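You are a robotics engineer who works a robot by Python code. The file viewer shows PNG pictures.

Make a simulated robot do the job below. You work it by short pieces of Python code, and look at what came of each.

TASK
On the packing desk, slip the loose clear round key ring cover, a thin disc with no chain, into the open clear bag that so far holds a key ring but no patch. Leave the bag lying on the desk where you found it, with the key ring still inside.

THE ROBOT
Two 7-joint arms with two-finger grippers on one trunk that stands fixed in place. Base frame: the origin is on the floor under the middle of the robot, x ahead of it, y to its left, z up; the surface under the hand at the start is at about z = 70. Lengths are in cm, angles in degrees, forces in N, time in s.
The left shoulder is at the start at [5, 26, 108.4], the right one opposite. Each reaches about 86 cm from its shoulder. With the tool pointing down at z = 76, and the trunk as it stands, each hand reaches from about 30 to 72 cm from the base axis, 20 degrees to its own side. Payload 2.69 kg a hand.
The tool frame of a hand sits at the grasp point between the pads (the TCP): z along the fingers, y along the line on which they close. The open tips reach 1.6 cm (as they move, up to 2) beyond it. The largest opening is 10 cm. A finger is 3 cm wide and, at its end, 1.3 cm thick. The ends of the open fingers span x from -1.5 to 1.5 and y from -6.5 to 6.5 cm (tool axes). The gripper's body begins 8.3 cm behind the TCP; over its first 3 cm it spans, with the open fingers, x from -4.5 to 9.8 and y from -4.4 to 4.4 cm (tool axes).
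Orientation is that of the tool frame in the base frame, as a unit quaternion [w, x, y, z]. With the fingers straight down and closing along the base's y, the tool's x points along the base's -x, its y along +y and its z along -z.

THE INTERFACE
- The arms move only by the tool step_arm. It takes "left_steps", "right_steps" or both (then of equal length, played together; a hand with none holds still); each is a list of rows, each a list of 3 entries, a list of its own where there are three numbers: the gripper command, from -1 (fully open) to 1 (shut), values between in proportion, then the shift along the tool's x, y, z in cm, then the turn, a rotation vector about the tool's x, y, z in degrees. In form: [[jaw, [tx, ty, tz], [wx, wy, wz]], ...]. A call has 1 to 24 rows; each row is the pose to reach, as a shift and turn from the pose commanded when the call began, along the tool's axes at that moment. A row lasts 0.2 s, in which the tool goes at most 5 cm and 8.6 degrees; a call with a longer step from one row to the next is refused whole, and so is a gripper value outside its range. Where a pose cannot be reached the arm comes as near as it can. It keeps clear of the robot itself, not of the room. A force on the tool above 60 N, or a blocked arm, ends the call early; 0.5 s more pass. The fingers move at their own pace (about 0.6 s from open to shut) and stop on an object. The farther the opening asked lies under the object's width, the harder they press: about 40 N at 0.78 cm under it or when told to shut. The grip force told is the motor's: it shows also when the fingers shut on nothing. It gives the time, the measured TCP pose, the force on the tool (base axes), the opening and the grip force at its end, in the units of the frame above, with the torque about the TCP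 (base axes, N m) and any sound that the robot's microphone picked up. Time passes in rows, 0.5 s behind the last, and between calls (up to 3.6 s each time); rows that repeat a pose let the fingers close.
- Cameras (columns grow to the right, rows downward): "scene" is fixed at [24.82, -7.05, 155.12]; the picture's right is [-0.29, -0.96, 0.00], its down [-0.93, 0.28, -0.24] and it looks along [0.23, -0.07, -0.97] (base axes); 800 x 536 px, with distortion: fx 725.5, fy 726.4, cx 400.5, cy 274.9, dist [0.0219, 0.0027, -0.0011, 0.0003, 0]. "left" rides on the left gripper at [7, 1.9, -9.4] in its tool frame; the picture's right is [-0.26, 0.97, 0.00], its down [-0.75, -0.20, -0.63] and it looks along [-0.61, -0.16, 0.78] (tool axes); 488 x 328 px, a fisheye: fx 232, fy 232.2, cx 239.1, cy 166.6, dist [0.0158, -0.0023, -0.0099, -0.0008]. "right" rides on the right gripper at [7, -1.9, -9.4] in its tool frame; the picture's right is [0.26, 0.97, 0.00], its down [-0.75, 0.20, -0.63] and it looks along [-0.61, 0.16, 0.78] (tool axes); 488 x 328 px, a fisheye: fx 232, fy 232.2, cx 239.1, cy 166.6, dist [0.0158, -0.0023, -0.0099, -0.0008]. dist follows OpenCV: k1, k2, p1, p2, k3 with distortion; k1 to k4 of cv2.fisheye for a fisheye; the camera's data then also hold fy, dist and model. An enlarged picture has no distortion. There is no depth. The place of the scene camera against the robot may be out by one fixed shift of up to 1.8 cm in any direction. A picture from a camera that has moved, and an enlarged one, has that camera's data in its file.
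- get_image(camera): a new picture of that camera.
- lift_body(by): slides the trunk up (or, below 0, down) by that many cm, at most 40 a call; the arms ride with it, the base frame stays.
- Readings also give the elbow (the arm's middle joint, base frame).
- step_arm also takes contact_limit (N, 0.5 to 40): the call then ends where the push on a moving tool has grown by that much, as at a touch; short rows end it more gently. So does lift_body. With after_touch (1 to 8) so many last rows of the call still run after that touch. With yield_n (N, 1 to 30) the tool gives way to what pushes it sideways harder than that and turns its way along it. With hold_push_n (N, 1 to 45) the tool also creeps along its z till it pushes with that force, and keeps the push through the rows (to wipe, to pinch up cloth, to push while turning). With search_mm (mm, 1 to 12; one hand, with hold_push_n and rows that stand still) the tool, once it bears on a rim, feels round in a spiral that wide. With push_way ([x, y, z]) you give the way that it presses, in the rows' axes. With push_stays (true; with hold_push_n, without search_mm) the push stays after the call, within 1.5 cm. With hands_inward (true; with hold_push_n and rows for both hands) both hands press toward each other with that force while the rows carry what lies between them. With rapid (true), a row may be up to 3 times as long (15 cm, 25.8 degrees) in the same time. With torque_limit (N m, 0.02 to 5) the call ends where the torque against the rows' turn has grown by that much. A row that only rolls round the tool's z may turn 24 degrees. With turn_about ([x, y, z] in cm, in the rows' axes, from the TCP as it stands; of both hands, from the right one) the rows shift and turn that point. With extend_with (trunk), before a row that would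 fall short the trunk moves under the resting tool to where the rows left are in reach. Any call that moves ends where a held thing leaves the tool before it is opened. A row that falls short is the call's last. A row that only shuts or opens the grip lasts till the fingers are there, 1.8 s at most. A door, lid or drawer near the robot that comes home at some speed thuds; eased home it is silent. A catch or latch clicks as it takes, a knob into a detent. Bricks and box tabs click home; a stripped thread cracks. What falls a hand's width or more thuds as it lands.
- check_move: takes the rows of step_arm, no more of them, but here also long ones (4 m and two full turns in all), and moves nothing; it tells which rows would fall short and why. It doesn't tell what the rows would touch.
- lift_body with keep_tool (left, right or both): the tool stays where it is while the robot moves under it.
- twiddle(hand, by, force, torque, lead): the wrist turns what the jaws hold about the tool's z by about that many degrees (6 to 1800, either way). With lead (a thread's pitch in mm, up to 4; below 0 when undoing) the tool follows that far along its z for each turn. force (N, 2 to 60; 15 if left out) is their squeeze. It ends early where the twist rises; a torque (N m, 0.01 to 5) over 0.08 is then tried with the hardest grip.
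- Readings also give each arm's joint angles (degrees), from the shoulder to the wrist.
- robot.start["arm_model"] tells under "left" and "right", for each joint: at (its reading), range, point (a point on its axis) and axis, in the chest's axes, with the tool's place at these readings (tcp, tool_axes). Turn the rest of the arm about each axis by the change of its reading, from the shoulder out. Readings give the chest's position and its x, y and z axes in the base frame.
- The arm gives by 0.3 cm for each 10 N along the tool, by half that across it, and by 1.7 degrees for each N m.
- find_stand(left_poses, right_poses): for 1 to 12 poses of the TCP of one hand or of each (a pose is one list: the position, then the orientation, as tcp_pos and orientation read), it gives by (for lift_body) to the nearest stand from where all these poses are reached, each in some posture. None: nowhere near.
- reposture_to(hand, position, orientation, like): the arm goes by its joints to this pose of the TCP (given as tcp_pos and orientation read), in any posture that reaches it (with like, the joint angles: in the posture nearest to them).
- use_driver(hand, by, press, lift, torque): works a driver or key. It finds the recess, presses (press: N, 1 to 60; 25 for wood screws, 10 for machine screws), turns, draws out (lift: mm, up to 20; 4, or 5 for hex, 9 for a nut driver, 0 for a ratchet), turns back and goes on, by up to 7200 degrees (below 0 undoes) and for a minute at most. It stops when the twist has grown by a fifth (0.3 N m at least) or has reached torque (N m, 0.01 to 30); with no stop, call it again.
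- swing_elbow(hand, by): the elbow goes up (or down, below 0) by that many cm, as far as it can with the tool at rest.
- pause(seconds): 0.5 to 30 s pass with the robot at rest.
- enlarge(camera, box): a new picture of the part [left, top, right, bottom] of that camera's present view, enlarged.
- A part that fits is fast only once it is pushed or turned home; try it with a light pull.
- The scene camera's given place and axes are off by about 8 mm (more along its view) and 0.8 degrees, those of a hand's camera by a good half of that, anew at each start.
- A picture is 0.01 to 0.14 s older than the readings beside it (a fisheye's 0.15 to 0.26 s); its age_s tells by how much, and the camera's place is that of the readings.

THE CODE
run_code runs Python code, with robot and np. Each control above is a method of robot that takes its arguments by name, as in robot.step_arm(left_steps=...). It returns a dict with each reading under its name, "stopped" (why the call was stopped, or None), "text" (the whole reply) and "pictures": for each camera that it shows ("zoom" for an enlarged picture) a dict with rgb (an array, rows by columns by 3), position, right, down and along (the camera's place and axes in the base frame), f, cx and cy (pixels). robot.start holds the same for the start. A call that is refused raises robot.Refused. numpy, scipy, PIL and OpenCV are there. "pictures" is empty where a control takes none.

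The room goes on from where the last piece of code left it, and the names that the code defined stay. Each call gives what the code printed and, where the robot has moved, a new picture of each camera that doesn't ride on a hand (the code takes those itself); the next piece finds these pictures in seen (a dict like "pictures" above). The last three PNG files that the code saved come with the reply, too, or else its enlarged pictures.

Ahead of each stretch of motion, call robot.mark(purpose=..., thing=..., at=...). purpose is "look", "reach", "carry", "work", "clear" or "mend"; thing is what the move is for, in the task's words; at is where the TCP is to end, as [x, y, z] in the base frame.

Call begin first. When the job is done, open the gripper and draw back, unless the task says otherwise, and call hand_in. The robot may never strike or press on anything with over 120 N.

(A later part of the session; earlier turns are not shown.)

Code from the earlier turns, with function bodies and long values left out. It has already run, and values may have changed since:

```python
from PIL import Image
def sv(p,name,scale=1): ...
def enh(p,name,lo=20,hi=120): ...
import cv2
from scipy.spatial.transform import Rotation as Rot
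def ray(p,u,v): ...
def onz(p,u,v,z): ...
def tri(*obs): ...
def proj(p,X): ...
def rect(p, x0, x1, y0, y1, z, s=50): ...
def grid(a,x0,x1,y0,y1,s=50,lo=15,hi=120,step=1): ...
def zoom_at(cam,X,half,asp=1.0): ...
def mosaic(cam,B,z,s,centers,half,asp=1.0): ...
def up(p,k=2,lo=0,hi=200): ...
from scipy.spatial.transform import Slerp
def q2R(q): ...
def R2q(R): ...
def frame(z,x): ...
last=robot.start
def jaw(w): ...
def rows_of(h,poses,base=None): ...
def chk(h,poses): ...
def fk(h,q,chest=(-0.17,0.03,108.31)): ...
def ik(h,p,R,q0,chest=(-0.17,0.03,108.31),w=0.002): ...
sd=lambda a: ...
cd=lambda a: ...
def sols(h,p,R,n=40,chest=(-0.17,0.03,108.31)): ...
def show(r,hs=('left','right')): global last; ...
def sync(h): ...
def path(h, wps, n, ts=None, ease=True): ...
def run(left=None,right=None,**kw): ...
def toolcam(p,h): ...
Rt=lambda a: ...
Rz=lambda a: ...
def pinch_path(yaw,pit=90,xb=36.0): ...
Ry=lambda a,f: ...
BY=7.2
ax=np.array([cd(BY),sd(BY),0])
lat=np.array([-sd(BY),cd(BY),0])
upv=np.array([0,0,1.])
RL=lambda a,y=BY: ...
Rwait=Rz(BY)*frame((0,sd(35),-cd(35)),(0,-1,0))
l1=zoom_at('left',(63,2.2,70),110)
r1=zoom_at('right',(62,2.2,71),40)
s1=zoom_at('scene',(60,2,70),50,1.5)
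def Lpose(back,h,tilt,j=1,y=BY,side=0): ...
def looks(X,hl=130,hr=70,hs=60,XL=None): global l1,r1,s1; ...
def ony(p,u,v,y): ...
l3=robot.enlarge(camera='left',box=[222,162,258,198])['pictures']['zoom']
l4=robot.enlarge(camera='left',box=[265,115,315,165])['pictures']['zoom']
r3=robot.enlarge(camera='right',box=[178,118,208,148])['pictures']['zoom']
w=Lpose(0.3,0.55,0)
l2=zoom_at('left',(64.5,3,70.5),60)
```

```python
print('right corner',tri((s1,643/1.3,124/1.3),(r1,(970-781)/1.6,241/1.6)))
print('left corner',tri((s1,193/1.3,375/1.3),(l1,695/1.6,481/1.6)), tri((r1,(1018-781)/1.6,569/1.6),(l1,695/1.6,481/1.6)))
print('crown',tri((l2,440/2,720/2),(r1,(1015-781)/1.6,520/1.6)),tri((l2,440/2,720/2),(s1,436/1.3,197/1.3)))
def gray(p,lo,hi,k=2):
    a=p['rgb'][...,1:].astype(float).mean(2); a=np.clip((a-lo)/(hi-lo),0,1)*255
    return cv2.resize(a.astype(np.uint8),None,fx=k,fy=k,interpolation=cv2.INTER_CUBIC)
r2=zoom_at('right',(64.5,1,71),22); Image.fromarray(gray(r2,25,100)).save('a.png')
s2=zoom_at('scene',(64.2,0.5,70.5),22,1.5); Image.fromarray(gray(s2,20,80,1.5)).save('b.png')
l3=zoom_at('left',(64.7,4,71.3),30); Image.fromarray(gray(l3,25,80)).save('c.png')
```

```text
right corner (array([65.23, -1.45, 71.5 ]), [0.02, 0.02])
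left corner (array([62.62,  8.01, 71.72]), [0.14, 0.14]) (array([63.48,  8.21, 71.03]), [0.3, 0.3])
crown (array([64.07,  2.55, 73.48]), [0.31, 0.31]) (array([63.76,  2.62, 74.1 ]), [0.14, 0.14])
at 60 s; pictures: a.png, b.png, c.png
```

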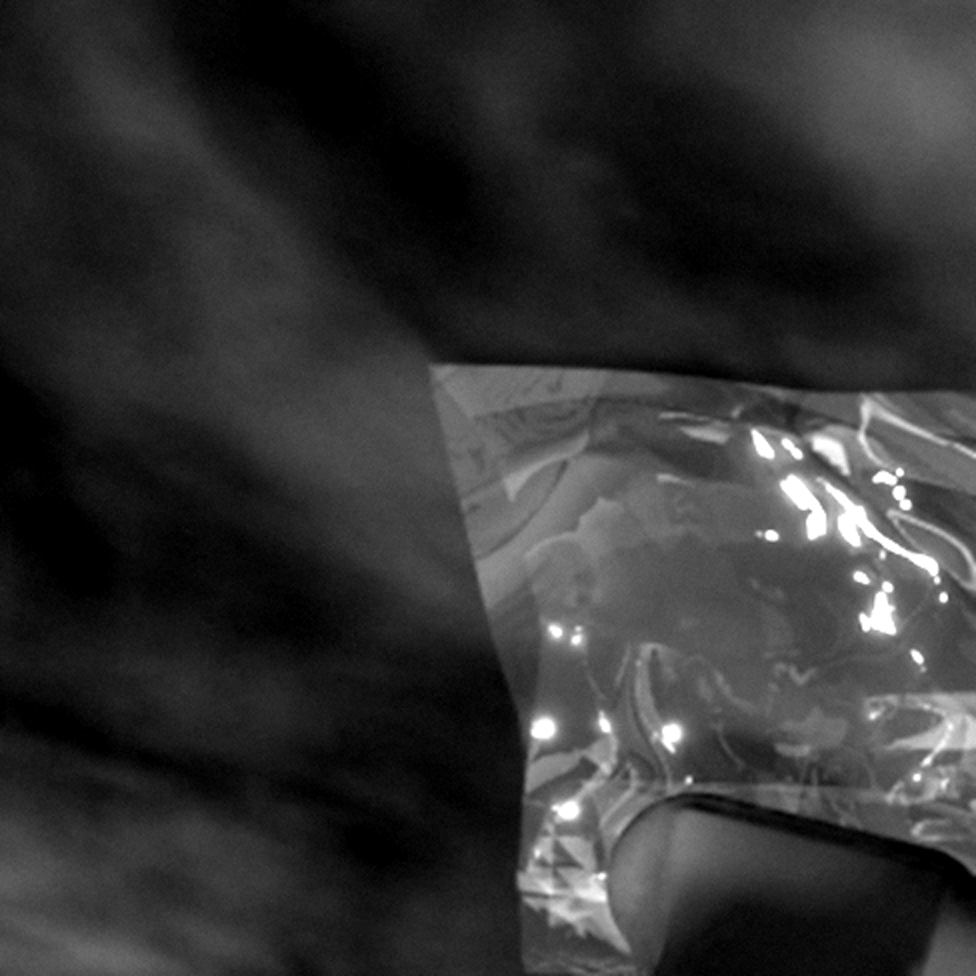

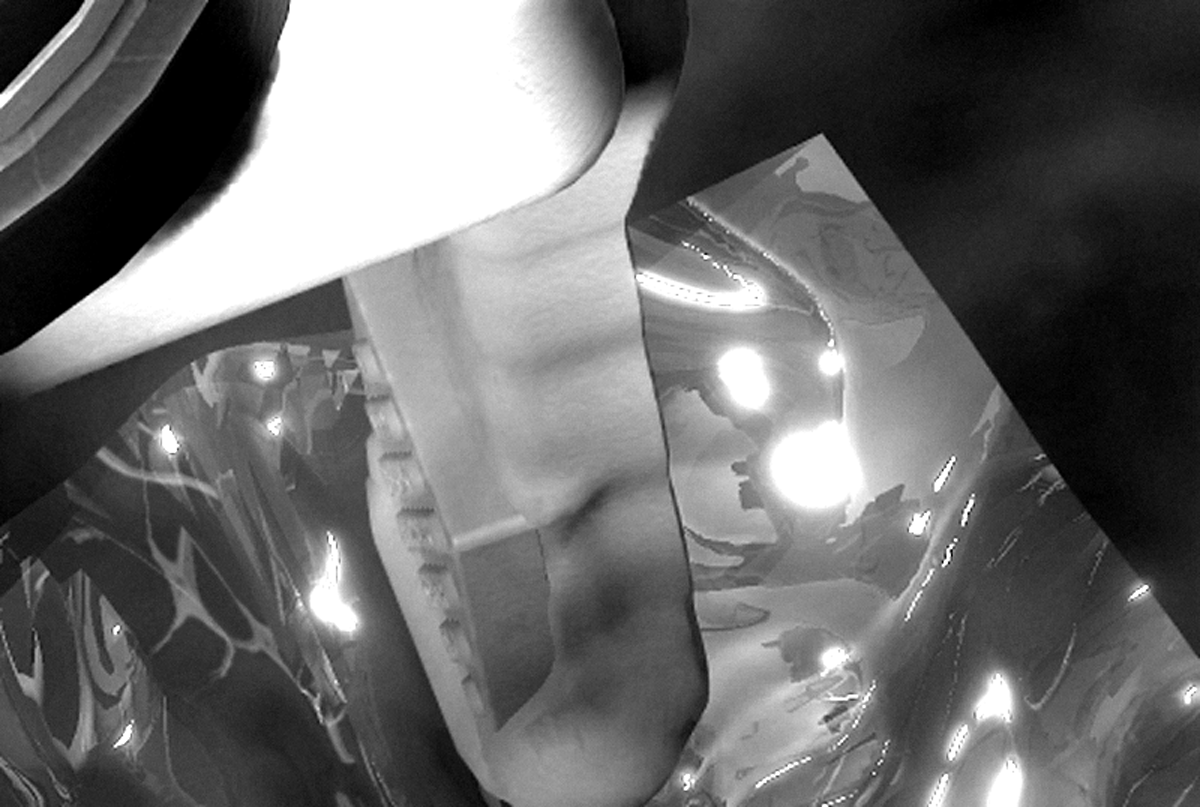

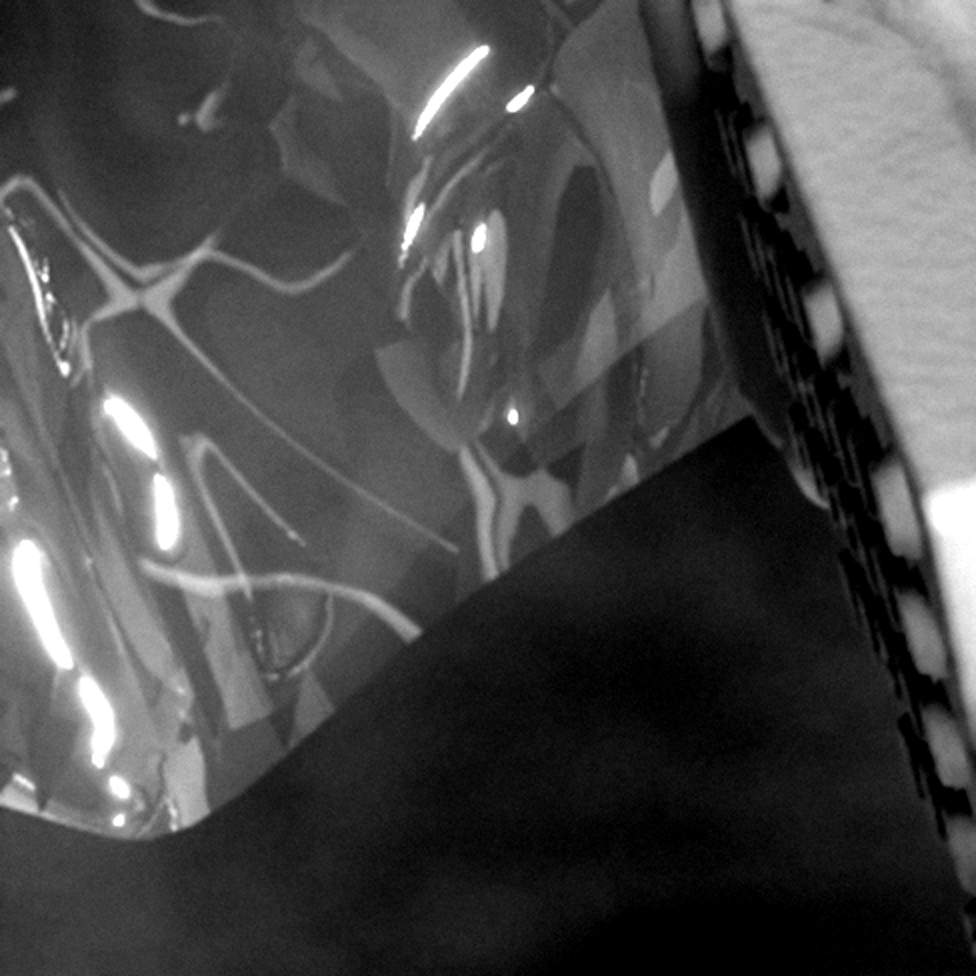

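```python
def plane(p,a,b):
    o,d1=ray(p,*a);o,d2=ray(p,*b);n=np.cross(d1,d2);return o,n/np.linalg.norm(n)
def onpl(p,u,v,pl):
    o,d=ray(p,u,v);return o+d*((pl[0]-o)@pl[1])/(d@pl[1])
plL=plane(l2,(440/2,720/2),(275/2,270/2))
r4=zoom_at('right',(60,2.2,72.5),45); Image.fromarray(up(r4,2,15,130)).save('a.png')
for uv in [(436,197),(480,290),(520,380)]: print(onpl(s1,uv[0]/1.3,uv[1]/1.3,plL))
for x in (64,62,60,58,56):
    print(x,[ (z,(proj(r4,(x,2.55-(64-x)*0.126,z))[0]*2).round(0)) for z in (72,73,73.5)])
s4=zoom_at('scene',(54,1,71),85,1.3); Image.fromarray(up(s4,1.4,10,130)).save('b.png')
```

```text
[63.95  2.57 73.52]
[62.06  2.26 73.09]
[60.19  1.99 72.8 ]
64 [(72, array([228., 425.])), (73, array([211., 490.])), (73.5, array([203., 523.]))]
62 [(72, array([378., 462.])), (73, array([362., 526.])), (73.5, array([355., 559.]))]
60 [(72, array([524., 498.])), (73, array([510., 562.])), (73.5, array([503., 595.]))]
58 [(72, array([667., 534.])), (73, array([655., 597.])), (73.5, array([649., 630.]))]
56 [(72, array([808., 568.])), (73, array([797., 632.])), (73.5, array([791., 664.]))]
at 60 s; pictures: a.png, b.png
```

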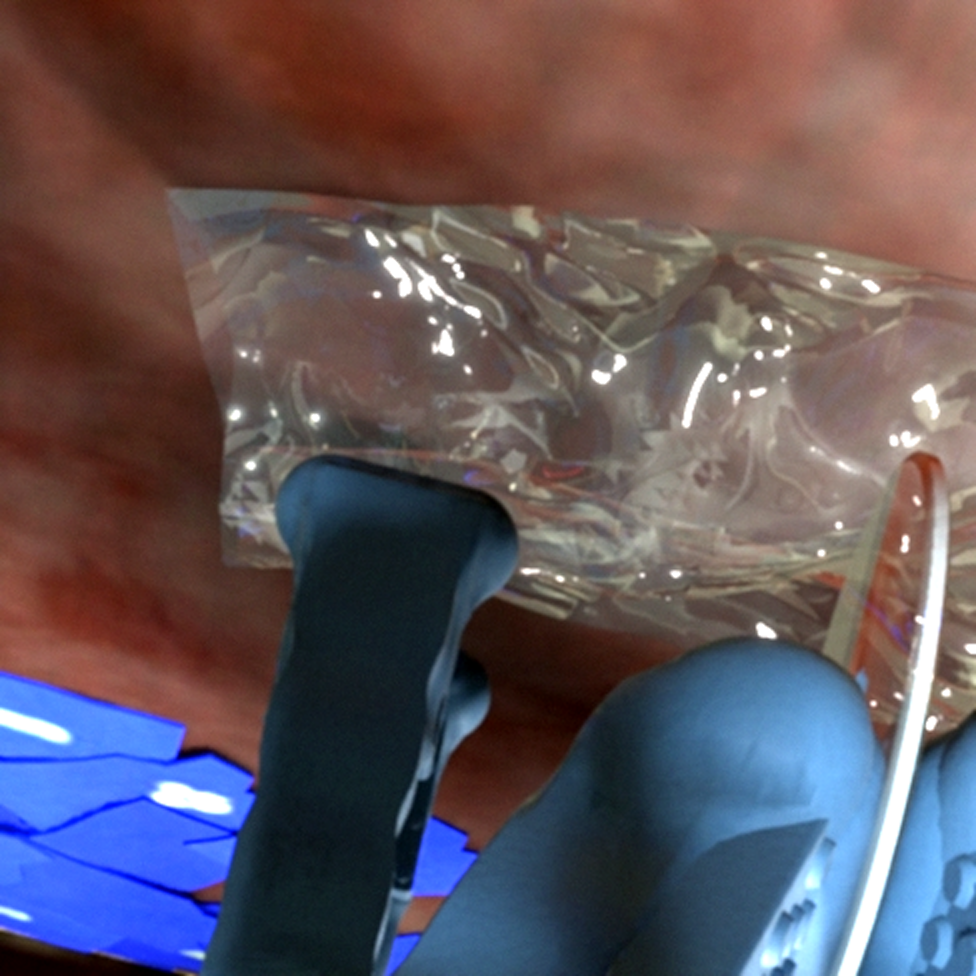

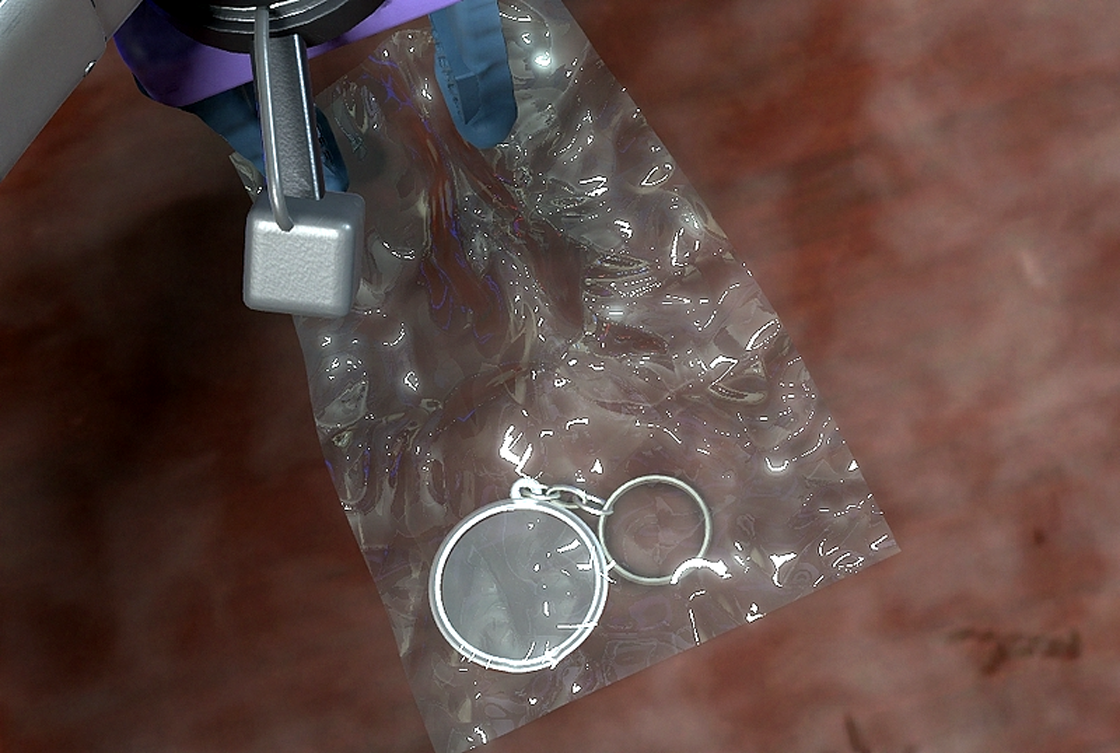

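```python
def Lp(tip,tilt,j=1,y=BY):
    R=RL(tilt,y); return (np.array(tip,float)-1.25*R.as_matrix()[:,2],R,j)
tip1=np.array([61.6,2.15,72.7])
robot.mark(purpose='reach',thing='open clear bag',at=[float(a) for a in Lp(tip1,11)[0]])
r=run(left=path('left',[Lp((61.6,2.4,73.1),8,jaw(3.0)),Lp(tip1,11,jaw(2.6))],4,ts=[0.65,1])+[Lp(tip1,11,jaw(1.3)),Lp(tip1,11,1),Lp(tip1,11,1)])
looks((61.5,2,72),120,40,55)
l2=robot.enlarge(camera='left',box=[195,115,285,205])['pictures']['zoom']; Image.fromarray(up(l2,2,15,130)).save('a.png')
```

```text
t 62.5 stopped None
left [61.4, 2.16, 73.77] z [ 0.19  0.02 -0.98] F [0.1, 0.8, 0.1] w 0.13 g 40.1 q [76.4, 2.9, -93.9, 54.9, 71.2, -73.0, 63.1]
["left joints allow a turn about the tool's z of: [230.0, -110.0]", 'chest position: [-0.04, -0.0, 108.43]']
at 67 s; pictures: scene, b.png, c.png, a.png
```

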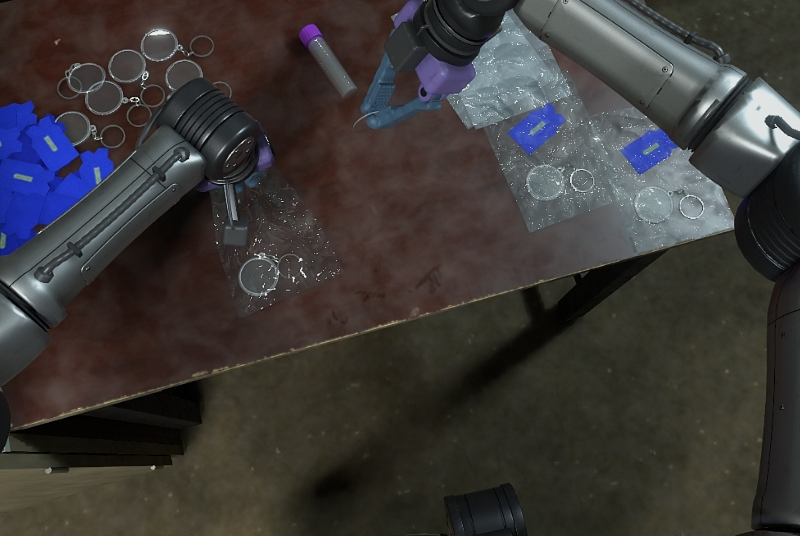

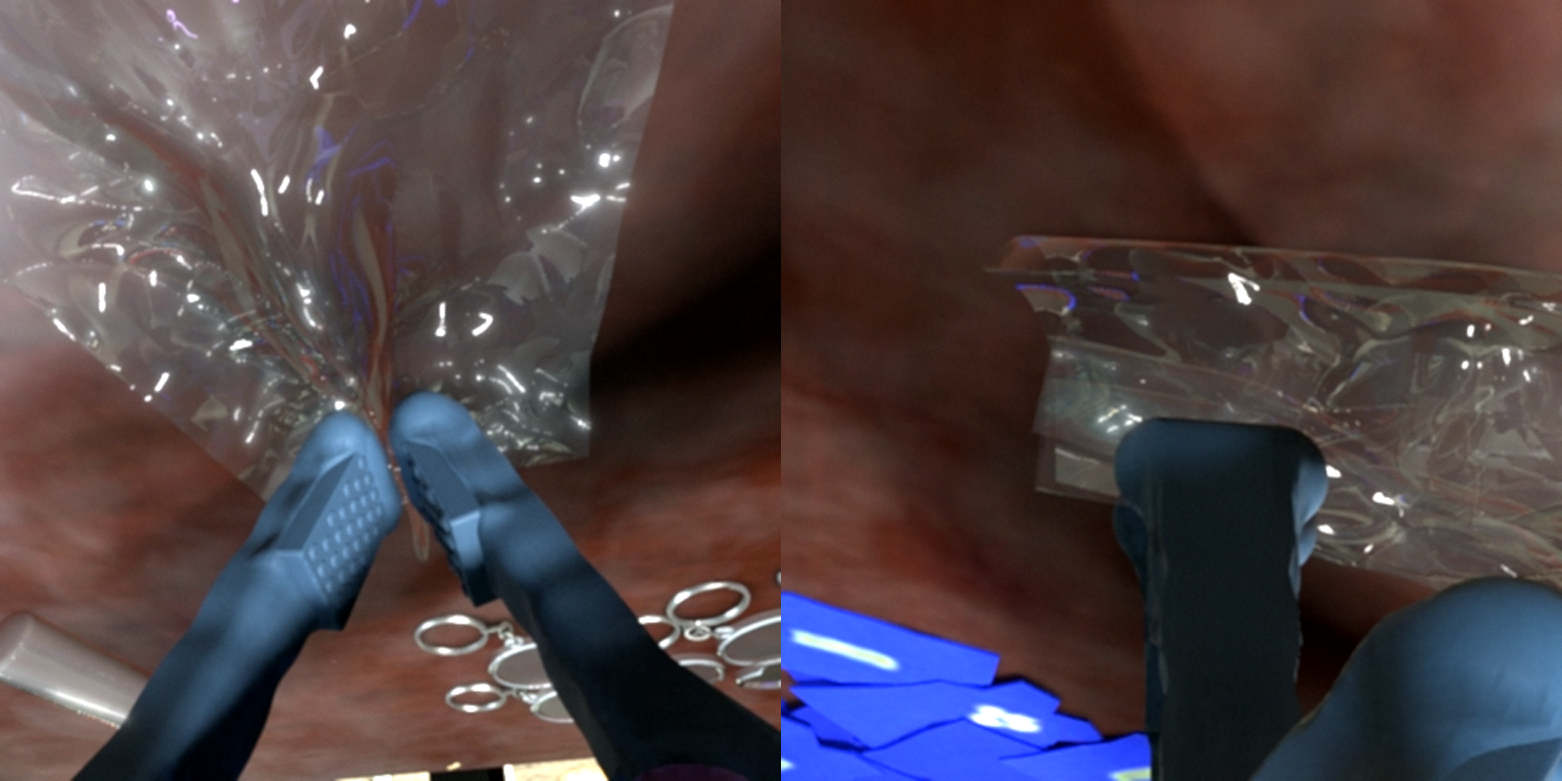

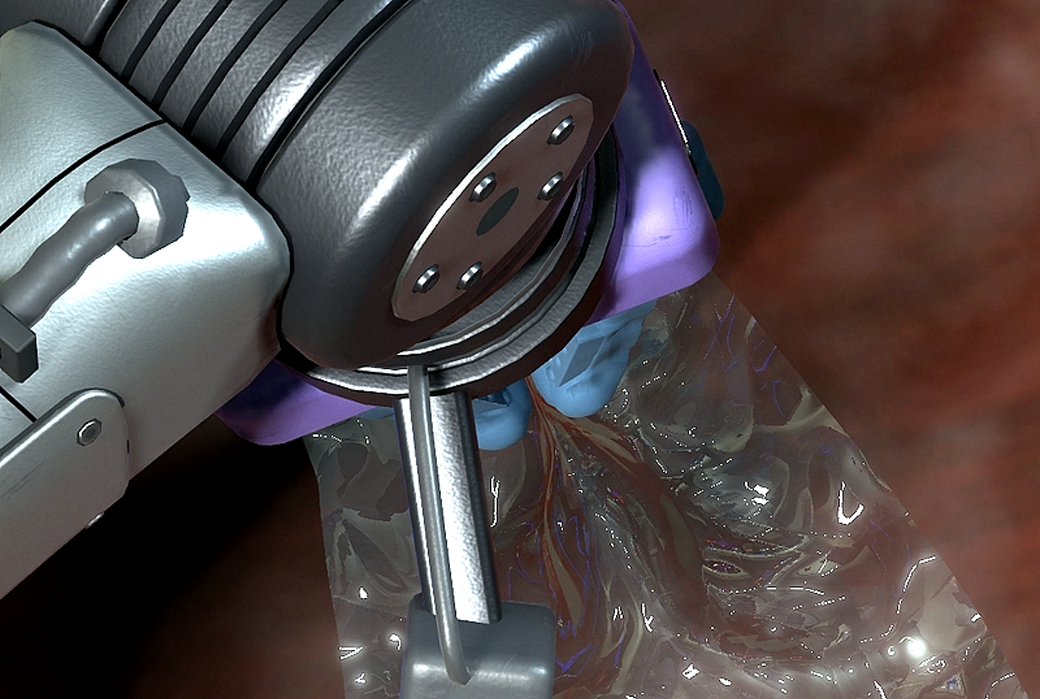

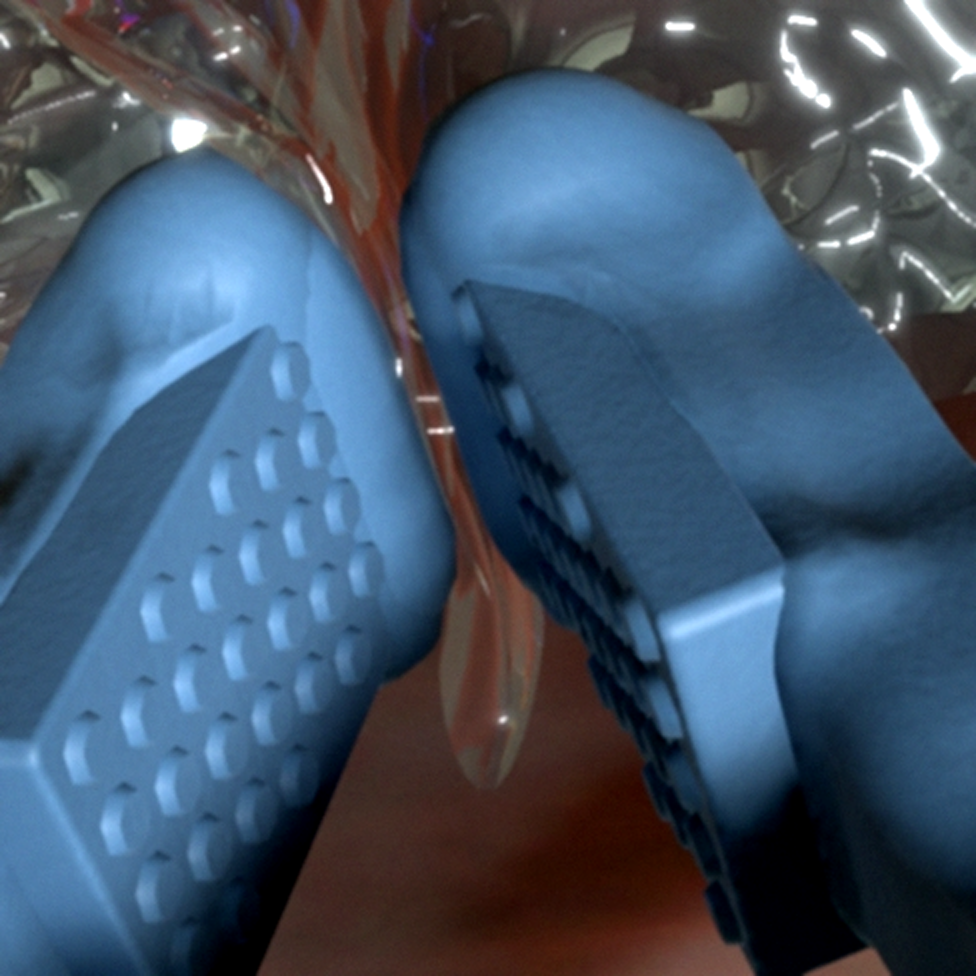

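```python
piv=tip1-ax*15.7; piv[2]=69.9
def arc(a,j=1):
    Rr=15.95-0.25*a/60
    return Lp(piv+Rr*(cd(10.1+a)*ax+sd(10.1+a)*upv),11+a,j)
PL=path('left',[arc(a) for a in (10,20,30,40,50,60)],18)
dn=-(cd(71)*ax+sd(71)*upv)
Rin=frame(dn*cd(8)+lat*sd(8),-lat)
mouth=piv+18.2*(-dn)-2.5*lat+RL(71).as_matrix()[:,2]*1.3; print(mouth)
pre=mouth-Rin.as_matrix()[:,2]*8.0
sl=Slerp([0,1],Rot.concatenate([Rwait,Rin]))
PR=path('right',[((58,-11,92),sl(0.5),1),(pre,Rin,1)],18)
c1=chk('left',PL);c2=chk('right',PR)
q=np.array(last['right_joint angles']); print(pre,ik('right',pre,Rin,q))
if 'short' not in c1['text']+c2['text']:
    robot.mark(purpose='work',thing='open clear bag',at=[float(a) for a in PL[-1][0]])
    r=run(left=PL,right=PR)
    looks(mouth,130,90,50)
```

```text
[53.44 -1.4  86.69]
every row is in reach
right hand would fall short: row 16, 17, 18 (row 16: the arm would meet the other arm; short by 0.9 cm and 1.0 degrees; the last pose is in reach with the trunk moved by -5.0 cm; with extend_with the robot looks for a place from which the rows are in reach)
[56.13 -2.18 94.18] (array([  95.66,   -0.49,  -91.91,   40.54,  112.87, -103.85,  -52.17]), np.float64(0.001430033247597168), array([ 37.66, -23.68, 111.49]))
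at 72 s; pictures: scene
```

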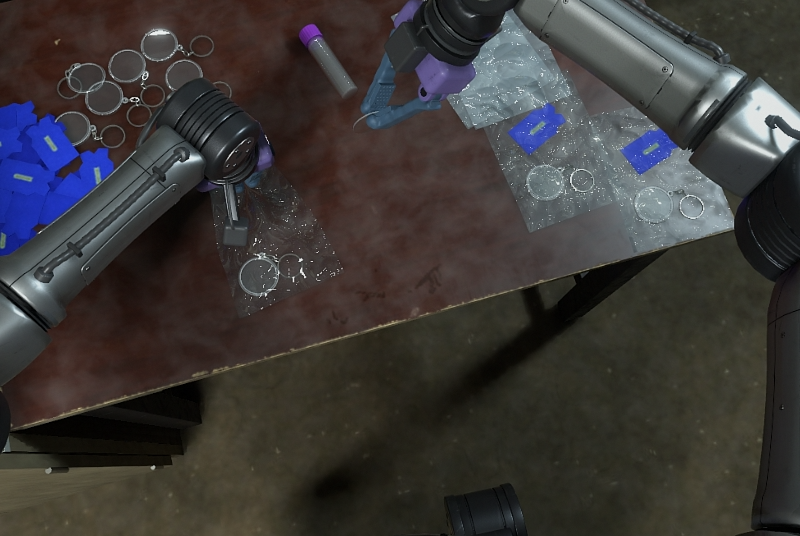

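```python
c=robot.check_move(left_steps=rows_of('left',PL),right_steps=rows_of('right',PR)); print(c['text'])
robot.mark(purpose='work',thing='open clear bag',at=[float(a) for a in PL[-1][0]])
if 'short' in c['text']:
    PR=path('right',[((58,-11,91),sl(0.45),1),((57,-6,94.2),sl(0.8),1)],18)
    c=robot.check_move(left_steps=rows_of('left',PL),right_steps=rows_of('right',PR)); print(c['text'])
if 'short' not in c['text']:
    r=run(left=PL,right=PR)
    looks(mouth,150,90,50)
```

```text
every row is in reach
t 80.4 stopped None
left [50.09, 0.75, 85.03] z [ 0.94  0.11 -0.32] F [-0.8, -1.0, -1.5] w 0.16 g 40.3 q [85.3, 4.4, -116.1, 108.2, 14.1, -103.6, 120.9]
right [56.13, -1.96, 94.18] z [-0.33  0.1  -0.94] F [0.0, 0.5, 0.0] w 0.14 g 35.4 q [96.2, -0.2, -93.0, 41.7, 113.9, -103.0, -51.6]
["left joints allow a turn about the tool's z of: [330.0, -110.0]", "right joints allow a turn about the tool's z of: [230.0, -120.0]", 'chest position: [0.08, -0.04, 108.42]']
at 83 s; pictures: scene, b.png, c.png
```

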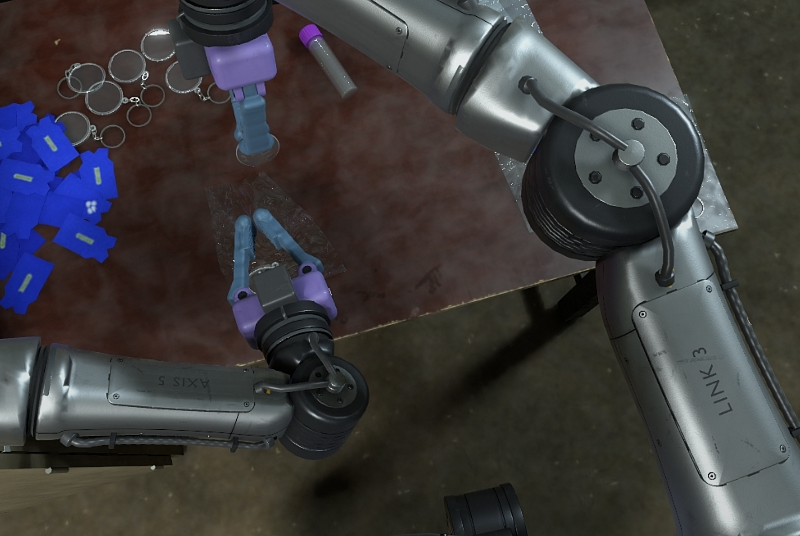

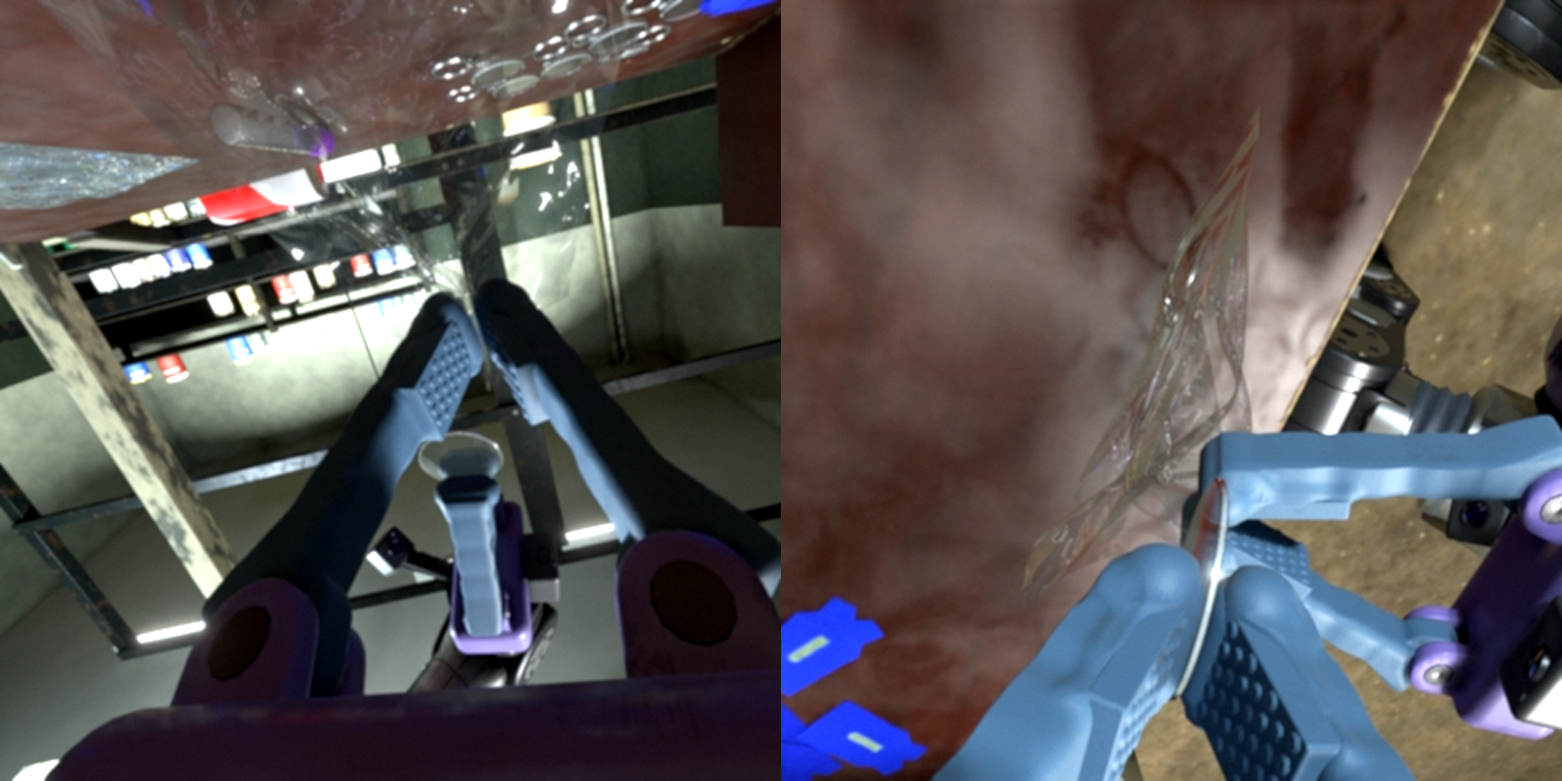

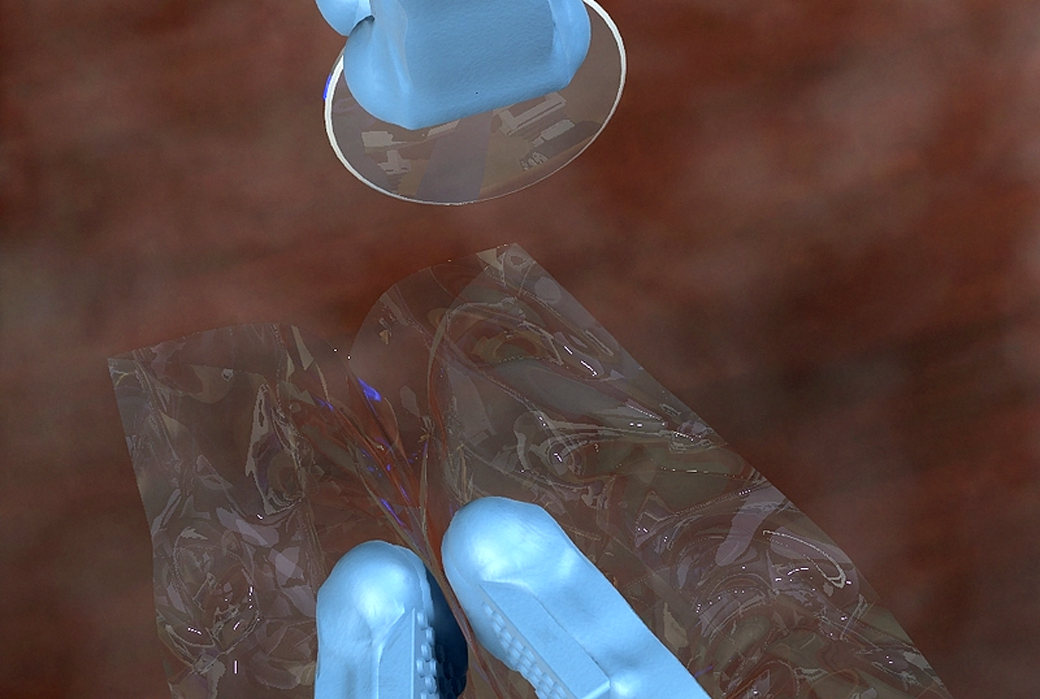

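```python
s2=zoom_at('scene',(52.8,0,86),30,1.3); Image.fromarray(up(s2,1.6,25,90)).save('a.png')
pr=robot.get_image(camera='right')['pictures']['right']
o,d=ray(r1,(1150-781)/1.6,430/1.6); r2=zoom_at('right',o+d*20,42); Image.fromarray(up(r2,2.2,40,150)).save('b.png')
pl=robot.get_image(camera='left')['pictures']['left']
Image.fromarray(np.vstack([up(pl,2),up(pr,2)])).save('c.png')
```

```text
at 91 s; pictures: a.png, b.png, c.png
```

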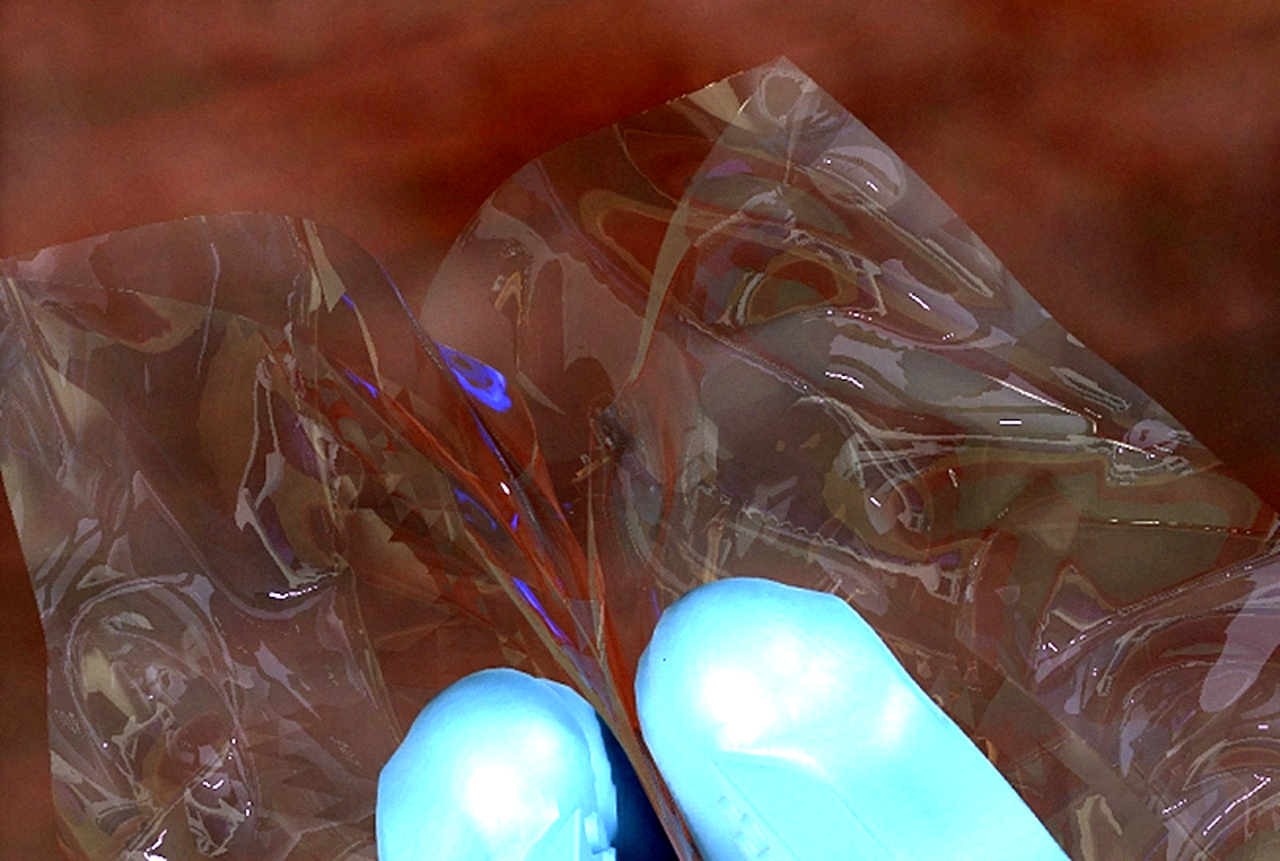

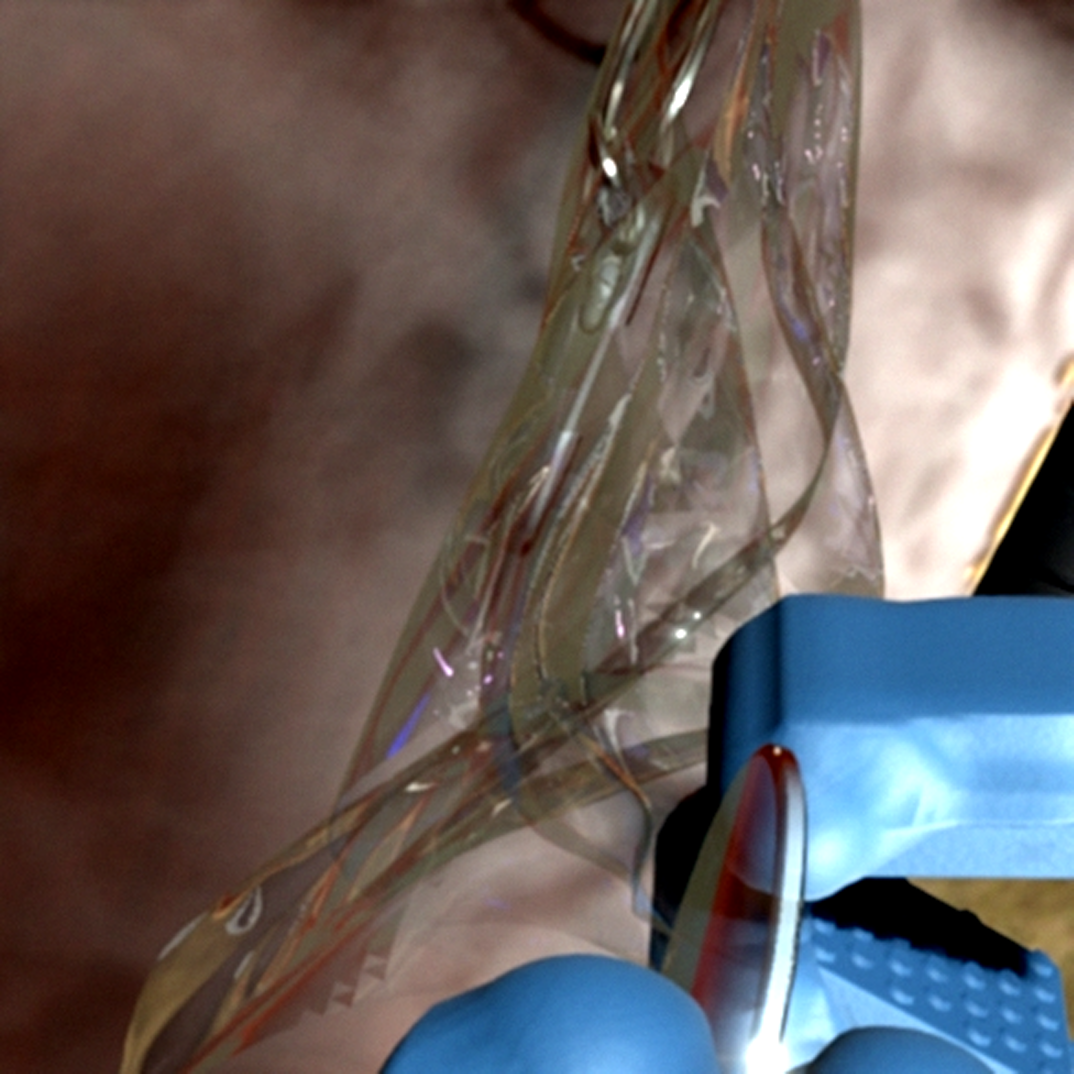

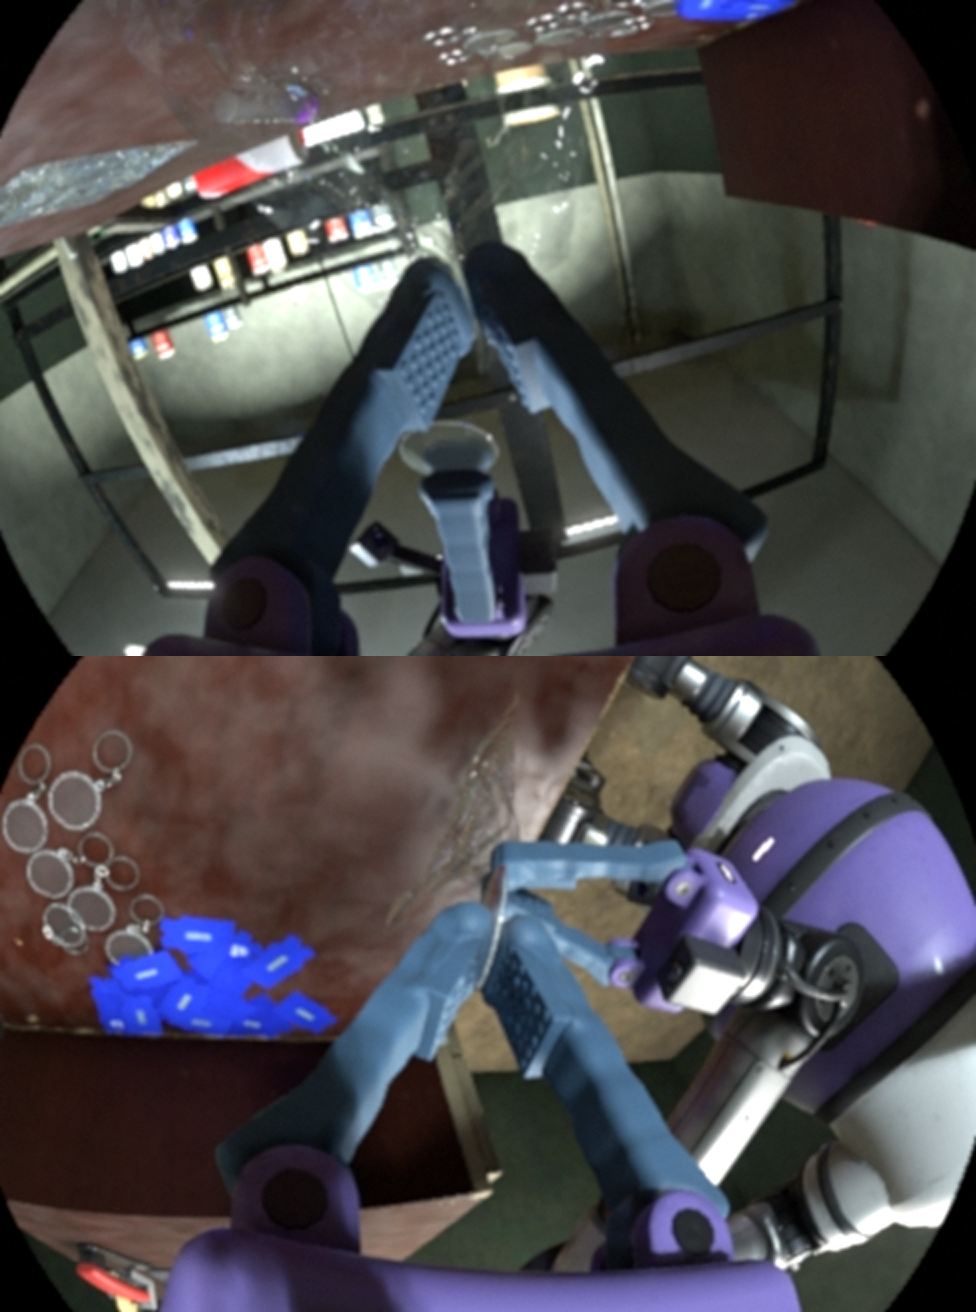

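```python
def tp(h,v): return np.array(last[h+'_tcp_pos'])+q2R(last[h+'_orientation']).apply(v)
def resid(p,uv,X):
    o,d=ray(p,*uv); return X-(o+d*((X-o)@d))
print('disc',resid(s1,(476/1.3,84/1.3),tp('right',(-0.1,0.2,2.62))))
print('L right bar',resid(s1,(495/1.3,548/1.3),tp('left',(-0.9,-0.72,1.2))))
print('L left bar',resid(s1,(368/1.3,592/1.3),tp('left',(-0.9,0.72,1.2))))
off=np.array([0.6,0.0,0.25])
def sc(p):
    q=dict(p); q['position']=np.array(p['position'])+off; return q
RLc=q2R(last['left_orientation']); PLc=np.array(last['left_tcp_pos'])
im=up(r2,2.2,40,150).copy()
lips={'bot':[(783,55),(650,112),(530,160),(470,225),(420,320)],'top':[(783,55),(690,185),(640,350),(600,440),(590,550)],'Lbot':[(5,262),(120,232),(250,212),(350,240),(420,330)]}
for (k,L),col in zip(lips.items(),[(0,255,0),(255,255,0),(0,255,255)]):
    for uv in L:
        Xs=[onpl(sc(s2),uv[0]/1.6,uv[1]/1.6,(tp('left',(-h,0,0)),RLc.as_matrix()[:,0])) for h in (1.5,2.5,3.5)]
        pts=(proj(r2,Xs)*2.2).astype(int)
        cv2.line(im,tuple(map(int,pts[0])),tuple(map(int,pts[2])),col,1); cv2.circle(im,tuple(map(int,pts[1])),3,col,-1)
        print(k,Xs[1],RLc.inv().apply(Xs[1]-PLc))
Image.fromarray(im).save('a.png')
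o,d=ray(r2,480/2.2,860/2.2); r3=zoom_at('right',o+d*20,22); Image.fromarray(gray(r3,50,130,2.2)).save('b.png')
```

```text
disc [-0.11  0.49 -0.01]
L right bar [0.43 0.34 0.2 ]
L left bar [ 0.41 -0.15  0.13]
bot [56.21 -1.53 85.68] [-2.5  -3.    5.28]
bot [56.06 -0.52 85.69] [-2.5  -1.98  5.24]
bot [55.95  0.38 85.7 ] [-2.5  -1.07  5.24]
bot [55.54  0.89 85.81] [-2.5  -0.51  4.88]
bot [54.85  1.37 86.03] [-2.5   0.04  4.22]
top [56.21 -1.53 85.68] [-2.5  -3.    5.28]
top [55.33 -0.69 85.95] [-2.5  -2.06  4.46]
top [54.06 -0.09 86.36] [-2.5  -1.31  3.2 ]
top [53.41  0.31 86.56] [-2.5  -0.83  2.57]
top [52.52  0.54 86.85] [-2.5  -0.5   1.67]
Lbot [56.4   4.18 85.39] [-2.5   2.65  6.2 ]
Lbot [56.36  3.34 85.43] [-2.5   1.81  6.06]
Lbot [56.21  2.4  85.52] [-2.5   0.9   5.77]
Lbot [55.71  1.74 85.72] [-2.5   0.31  5.17]
Lbot [54.77  1.39 86.05] [-2.5   0.07  4.14]
at 95 s; pictures: a.png, b.png
```

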